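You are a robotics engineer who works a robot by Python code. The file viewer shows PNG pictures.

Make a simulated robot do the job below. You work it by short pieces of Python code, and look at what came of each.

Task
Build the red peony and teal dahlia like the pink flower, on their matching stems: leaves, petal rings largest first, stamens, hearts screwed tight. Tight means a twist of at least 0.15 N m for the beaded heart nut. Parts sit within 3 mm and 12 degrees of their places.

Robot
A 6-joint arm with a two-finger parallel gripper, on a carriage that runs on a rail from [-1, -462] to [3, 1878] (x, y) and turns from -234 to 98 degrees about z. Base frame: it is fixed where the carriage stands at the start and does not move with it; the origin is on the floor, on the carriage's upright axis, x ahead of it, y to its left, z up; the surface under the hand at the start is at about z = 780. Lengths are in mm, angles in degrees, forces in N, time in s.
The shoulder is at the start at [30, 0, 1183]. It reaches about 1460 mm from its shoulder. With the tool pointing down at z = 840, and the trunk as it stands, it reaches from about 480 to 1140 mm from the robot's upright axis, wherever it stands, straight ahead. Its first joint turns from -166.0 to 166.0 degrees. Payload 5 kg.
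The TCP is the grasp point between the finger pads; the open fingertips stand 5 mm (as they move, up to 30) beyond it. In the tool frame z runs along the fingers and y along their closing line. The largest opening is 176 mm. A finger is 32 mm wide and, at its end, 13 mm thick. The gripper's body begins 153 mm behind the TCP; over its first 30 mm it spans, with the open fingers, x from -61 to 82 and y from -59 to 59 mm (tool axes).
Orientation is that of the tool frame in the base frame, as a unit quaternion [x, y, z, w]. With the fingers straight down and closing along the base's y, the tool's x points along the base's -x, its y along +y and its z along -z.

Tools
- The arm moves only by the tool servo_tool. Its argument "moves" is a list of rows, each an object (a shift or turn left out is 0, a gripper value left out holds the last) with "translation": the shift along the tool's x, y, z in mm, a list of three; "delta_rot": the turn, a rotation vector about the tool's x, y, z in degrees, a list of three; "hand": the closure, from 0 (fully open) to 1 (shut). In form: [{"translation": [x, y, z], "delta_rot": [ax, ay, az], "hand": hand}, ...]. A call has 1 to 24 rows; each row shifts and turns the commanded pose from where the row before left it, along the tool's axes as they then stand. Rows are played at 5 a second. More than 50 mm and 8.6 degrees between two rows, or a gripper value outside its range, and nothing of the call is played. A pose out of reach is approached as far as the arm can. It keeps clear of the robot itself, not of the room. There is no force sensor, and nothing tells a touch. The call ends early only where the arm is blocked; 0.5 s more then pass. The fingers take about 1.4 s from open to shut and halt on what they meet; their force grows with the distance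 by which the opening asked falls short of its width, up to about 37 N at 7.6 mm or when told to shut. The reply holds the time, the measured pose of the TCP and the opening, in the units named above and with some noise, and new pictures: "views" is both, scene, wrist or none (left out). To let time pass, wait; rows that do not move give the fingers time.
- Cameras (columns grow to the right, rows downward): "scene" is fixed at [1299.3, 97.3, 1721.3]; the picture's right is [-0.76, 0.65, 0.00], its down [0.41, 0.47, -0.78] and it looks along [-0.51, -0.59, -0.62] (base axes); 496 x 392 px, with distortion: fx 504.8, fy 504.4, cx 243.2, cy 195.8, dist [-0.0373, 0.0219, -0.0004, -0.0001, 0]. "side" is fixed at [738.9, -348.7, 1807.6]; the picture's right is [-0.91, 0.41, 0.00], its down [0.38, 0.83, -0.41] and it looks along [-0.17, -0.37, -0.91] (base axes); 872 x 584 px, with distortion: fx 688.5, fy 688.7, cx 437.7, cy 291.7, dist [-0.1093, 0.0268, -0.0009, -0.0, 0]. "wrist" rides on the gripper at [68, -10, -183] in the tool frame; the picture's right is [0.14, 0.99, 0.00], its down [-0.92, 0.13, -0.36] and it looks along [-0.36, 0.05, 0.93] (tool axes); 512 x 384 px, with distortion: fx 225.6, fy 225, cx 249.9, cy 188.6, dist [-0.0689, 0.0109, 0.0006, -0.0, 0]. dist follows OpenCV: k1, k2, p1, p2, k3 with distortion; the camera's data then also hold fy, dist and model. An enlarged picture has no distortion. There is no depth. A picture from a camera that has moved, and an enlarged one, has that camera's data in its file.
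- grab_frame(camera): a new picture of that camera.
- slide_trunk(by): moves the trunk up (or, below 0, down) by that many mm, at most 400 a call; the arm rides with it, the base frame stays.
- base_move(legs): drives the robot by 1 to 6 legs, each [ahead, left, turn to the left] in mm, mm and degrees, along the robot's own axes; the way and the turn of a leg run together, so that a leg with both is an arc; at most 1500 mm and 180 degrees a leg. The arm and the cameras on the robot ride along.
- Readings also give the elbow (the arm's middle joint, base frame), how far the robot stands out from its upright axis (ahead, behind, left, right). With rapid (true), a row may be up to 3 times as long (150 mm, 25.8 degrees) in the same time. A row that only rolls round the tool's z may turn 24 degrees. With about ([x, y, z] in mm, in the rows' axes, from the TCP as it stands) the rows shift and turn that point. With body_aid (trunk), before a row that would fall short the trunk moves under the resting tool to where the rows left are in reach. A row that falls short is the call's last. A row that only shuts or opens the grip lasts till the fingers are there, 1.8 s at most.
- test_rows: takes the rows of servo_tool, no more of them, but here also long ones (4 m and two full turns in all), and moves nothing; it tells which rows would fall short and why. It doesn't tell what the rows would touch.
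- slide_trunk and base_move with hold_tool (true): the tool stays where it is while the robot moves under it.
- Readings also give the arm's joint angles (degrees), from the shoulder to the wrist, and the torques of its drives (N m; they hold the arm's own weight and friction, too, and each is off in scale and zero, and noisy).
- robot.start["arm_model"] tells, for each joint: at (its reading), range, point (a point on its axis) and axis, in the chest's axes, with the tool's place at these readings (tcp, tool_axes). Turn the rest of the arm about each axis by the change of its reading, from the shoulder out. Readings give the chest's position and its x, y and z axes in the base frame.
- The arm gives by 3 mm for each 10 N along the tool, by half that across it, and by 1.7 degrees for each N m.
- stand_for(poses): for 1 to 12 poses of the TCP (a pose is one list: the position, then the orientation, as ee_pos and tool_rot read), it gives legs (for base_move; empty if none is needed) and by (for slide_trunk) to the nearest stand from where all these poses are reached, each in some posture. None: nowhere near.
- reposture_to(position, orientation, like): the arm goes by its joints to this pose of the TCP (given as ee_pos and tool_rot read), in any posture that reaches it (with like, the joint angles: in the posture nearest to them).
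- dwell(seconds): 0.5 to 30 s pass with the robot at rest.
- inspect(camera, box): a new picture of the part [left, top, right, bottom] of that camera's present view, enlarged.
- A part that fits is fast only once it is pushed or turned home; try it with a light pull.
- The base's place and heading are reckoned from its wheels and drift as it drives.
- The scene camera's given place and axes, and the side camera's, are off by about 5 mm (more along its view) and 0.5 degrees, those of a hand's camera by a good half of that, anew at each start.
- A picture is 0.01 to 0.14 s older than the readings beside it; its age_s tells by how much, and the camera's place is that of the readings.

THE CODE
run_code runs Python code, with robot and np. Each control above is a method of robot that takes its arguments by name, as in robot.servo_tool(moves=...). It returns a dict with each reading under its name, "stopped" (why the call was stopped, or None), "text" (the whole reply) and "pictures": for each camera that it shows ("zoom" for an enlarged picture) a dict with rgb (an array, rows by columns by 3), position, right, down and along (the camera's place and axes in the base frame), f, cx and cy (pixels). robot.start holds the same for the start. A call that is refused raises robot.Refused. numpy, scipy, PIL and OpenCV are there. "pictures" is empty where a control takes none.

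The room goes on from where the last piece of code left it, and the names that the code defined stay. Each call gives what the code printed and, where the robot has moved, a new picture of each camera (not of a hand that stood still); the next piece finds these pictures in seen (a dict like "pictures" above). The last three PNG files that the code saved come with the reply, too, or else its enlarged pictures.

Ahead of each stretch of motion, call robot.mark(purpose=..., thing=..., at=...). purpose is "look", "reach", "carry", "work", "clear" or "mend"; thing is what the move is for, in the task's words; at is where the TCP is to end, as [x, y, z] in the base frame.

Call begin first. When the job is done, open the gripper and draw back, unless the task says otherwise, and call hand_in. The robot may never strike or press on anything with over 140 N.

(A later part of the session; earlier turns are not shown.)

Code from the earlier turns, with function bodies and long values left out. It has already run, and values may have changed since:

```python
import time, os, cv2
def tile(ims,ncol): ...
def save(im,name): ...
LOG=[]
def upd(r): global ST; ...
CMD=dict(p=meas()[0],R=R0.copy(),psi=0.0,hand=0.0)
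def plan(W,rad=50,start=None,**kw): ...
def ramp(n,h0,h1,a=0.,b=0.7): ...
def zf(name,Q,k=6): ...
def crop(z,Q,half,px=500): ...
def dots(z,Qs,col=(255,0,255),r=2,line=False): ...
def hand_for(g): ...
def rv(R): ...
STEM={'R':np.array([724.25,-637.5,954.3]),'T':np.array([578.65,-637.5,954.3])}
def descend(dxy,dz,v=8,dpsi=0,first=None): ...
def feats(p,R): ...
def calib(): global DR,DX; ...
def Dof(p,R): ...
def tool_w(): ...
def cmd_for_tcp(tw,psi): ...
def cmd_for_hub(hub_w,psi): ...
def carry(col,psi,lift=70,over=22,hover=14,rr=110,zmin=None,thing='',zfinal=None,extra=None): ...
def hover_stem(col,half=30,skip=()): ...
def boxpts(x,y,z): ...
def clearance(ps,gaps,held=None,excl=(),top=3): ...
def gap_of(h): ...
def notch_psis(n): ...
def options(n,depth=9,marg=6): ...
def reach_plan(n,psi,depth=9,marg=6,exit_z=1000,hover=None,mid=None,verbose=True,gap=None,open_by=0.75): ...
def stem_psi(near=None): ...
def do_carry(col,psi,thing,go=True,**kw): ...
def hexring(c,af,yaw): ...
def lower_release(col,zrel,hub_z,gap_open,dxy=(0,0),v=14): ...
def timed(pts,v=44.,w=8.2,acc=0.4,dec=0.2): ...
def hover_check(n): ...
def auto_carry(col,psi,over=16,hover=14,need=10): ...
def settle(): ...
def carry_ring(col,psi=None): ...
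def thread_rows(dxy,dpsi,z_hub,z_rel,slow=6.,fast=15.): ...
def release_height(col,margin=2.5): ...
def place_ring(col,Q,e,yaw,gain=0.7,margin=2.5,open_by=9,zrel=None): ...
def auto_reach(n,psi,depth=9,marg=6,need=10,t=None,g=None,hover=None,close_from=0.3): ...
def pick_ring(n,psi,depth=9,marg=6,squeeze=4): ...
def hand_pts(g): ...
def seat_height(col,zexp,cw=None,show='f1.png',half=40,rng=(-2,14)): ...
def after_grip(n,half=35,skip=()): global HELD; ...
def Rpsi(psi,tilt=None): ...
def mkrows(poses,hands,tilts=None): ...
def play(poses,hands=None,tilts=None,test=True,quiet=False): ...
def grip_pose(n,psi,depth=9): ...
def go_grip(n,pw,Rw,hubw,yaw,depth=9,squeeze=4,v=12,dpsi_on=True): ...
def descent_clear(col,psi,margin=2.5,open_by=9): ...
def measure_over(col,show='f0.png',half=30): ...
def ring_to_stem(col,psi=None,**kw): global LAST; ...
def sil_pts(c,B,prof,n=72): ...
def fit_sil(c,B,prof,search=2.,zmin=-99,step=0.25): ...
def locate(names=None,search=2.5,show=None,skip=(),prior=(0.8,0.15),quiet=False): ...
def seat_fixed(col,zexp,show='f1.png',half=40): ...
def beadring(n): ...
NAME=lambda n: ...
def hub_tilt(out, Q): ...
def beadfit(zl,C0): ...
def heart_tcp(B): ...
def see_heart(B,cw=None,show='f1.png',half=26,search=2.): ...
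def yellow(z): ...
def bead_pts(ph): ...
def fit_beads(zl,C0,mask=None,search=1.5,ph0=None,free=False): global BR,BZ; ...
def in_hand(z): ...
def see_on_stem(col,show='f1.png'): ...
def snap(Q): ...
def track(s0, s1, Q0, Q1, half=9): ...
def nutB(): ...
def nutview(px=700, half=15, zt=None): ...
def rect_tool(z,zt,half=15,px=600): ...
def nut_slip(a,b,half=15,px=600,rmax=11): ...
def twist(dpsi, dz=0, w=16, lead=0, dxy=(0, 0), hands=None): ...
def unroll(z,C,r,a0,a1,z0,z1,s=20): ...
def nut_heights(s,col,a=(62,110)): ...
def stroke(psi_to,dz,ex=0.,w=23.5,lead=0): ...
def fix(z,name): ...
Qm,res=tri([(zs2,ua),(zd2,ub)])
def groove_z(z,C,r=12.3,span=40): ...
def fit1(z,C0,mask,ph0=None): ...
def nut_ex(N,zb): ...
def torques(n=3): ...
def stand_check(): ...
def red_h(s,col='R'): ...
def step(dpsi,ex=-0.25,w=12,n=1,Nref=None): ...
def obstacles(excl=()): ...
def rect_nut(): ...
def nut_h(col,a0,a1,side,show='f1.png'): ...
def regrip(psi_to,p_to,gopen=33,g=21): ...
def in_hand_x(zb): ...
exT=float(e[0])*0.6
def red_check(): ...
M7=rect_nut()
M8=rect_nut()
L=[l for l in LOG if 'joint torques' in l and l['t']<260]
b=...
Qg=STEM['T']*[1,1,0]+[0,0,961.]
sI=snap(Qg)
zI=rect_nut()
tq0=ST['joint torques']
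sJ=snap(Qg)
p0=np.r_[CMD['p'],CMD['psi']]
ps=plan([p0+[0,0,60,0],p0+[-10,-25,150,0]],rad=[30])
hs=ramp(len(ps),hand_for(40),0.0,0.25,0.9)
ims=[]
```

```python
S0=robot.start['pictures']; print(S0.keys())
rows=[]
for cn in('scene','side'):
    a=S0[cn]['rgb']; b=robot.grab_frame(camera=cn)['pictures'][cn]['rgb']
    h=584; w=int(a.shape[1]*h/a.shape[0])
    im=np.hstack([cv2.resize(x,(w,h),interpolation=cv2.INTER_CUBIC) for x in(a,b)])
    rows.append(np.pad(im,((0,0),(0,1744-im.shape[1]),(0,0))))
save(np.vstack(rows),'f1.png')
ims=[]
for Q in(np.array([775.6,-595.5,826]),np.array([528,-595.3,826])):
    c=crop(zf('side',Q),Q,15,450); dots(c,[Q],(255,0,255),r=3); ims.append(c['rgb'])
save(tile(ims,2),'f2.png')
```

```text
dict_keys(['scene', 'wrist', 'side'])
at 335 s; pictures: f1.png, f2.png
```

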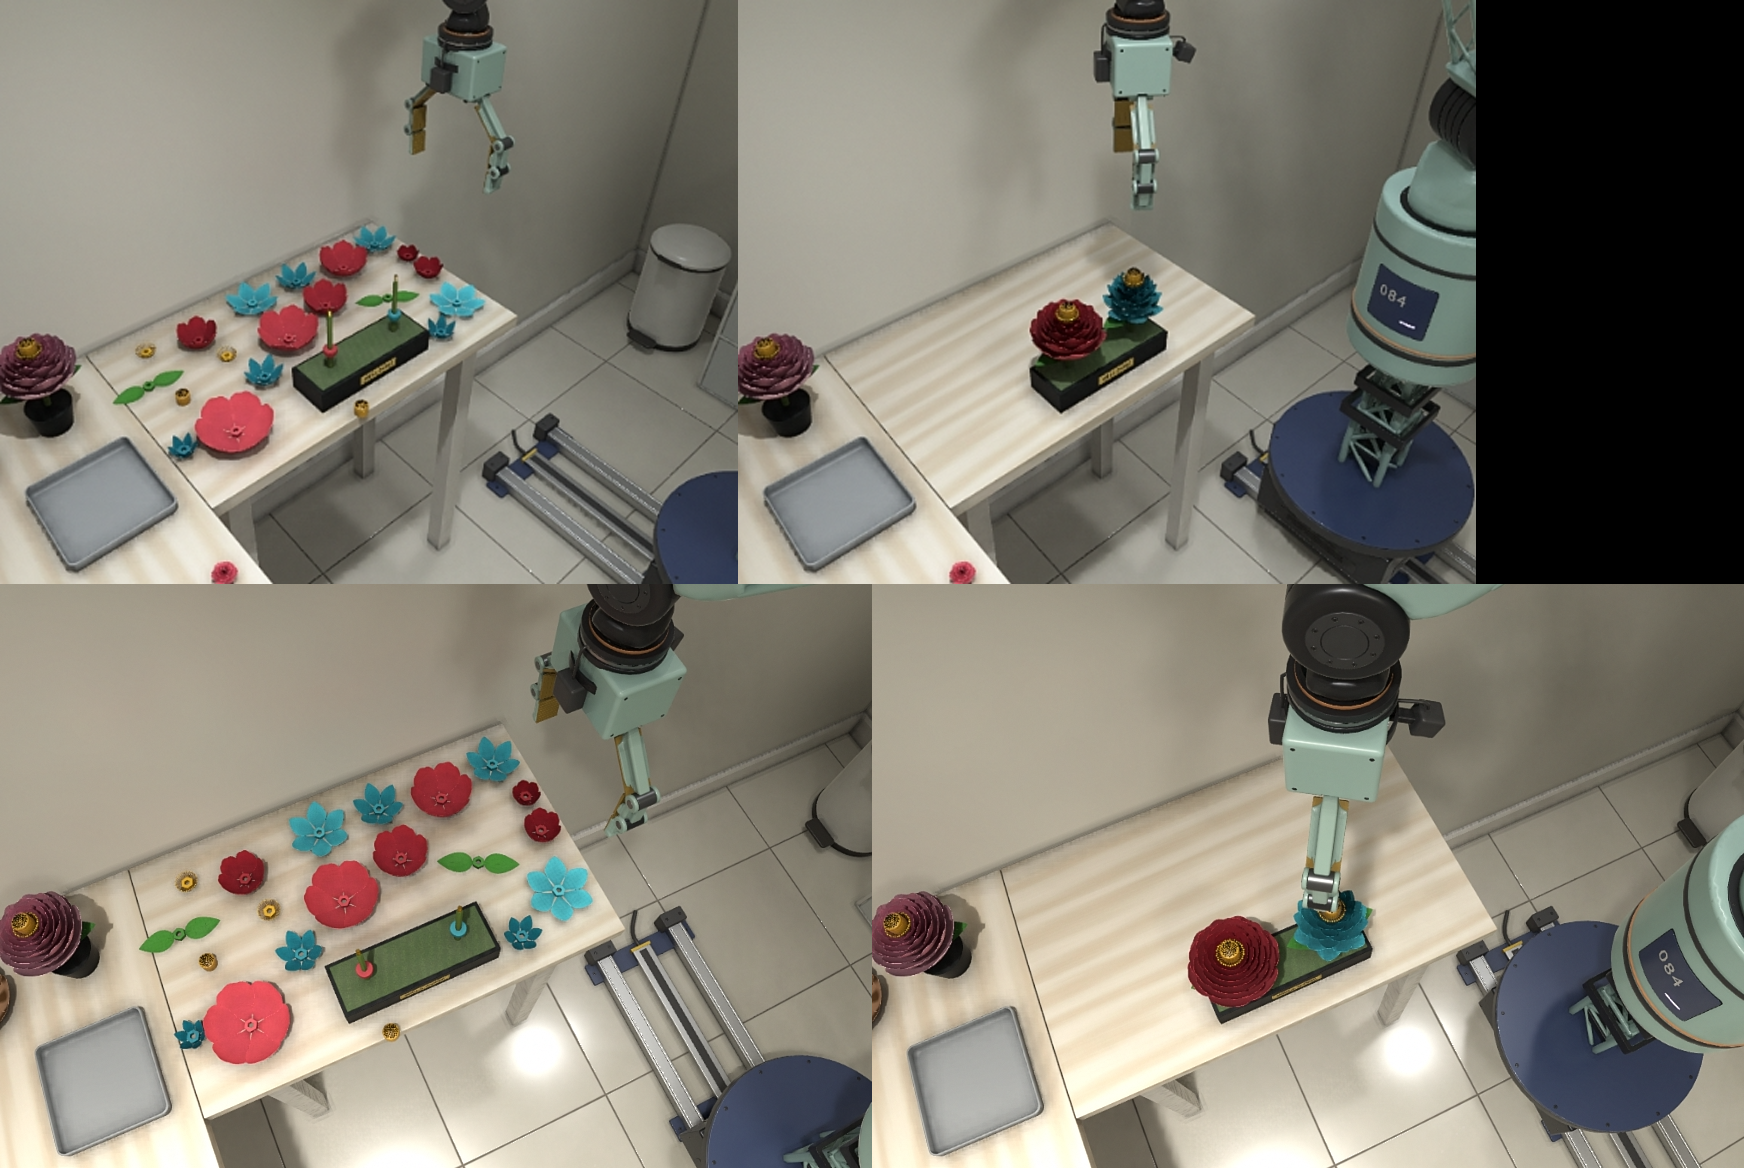

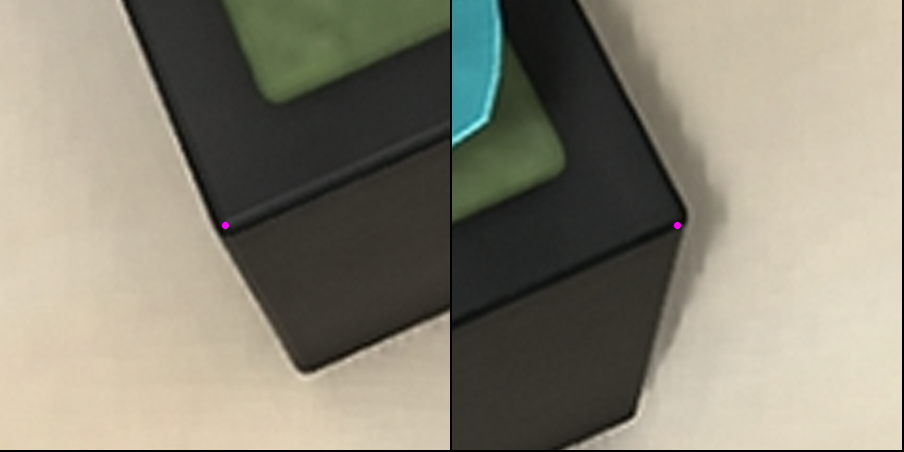

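Request:
hand_in()

```text
Handed in.
```

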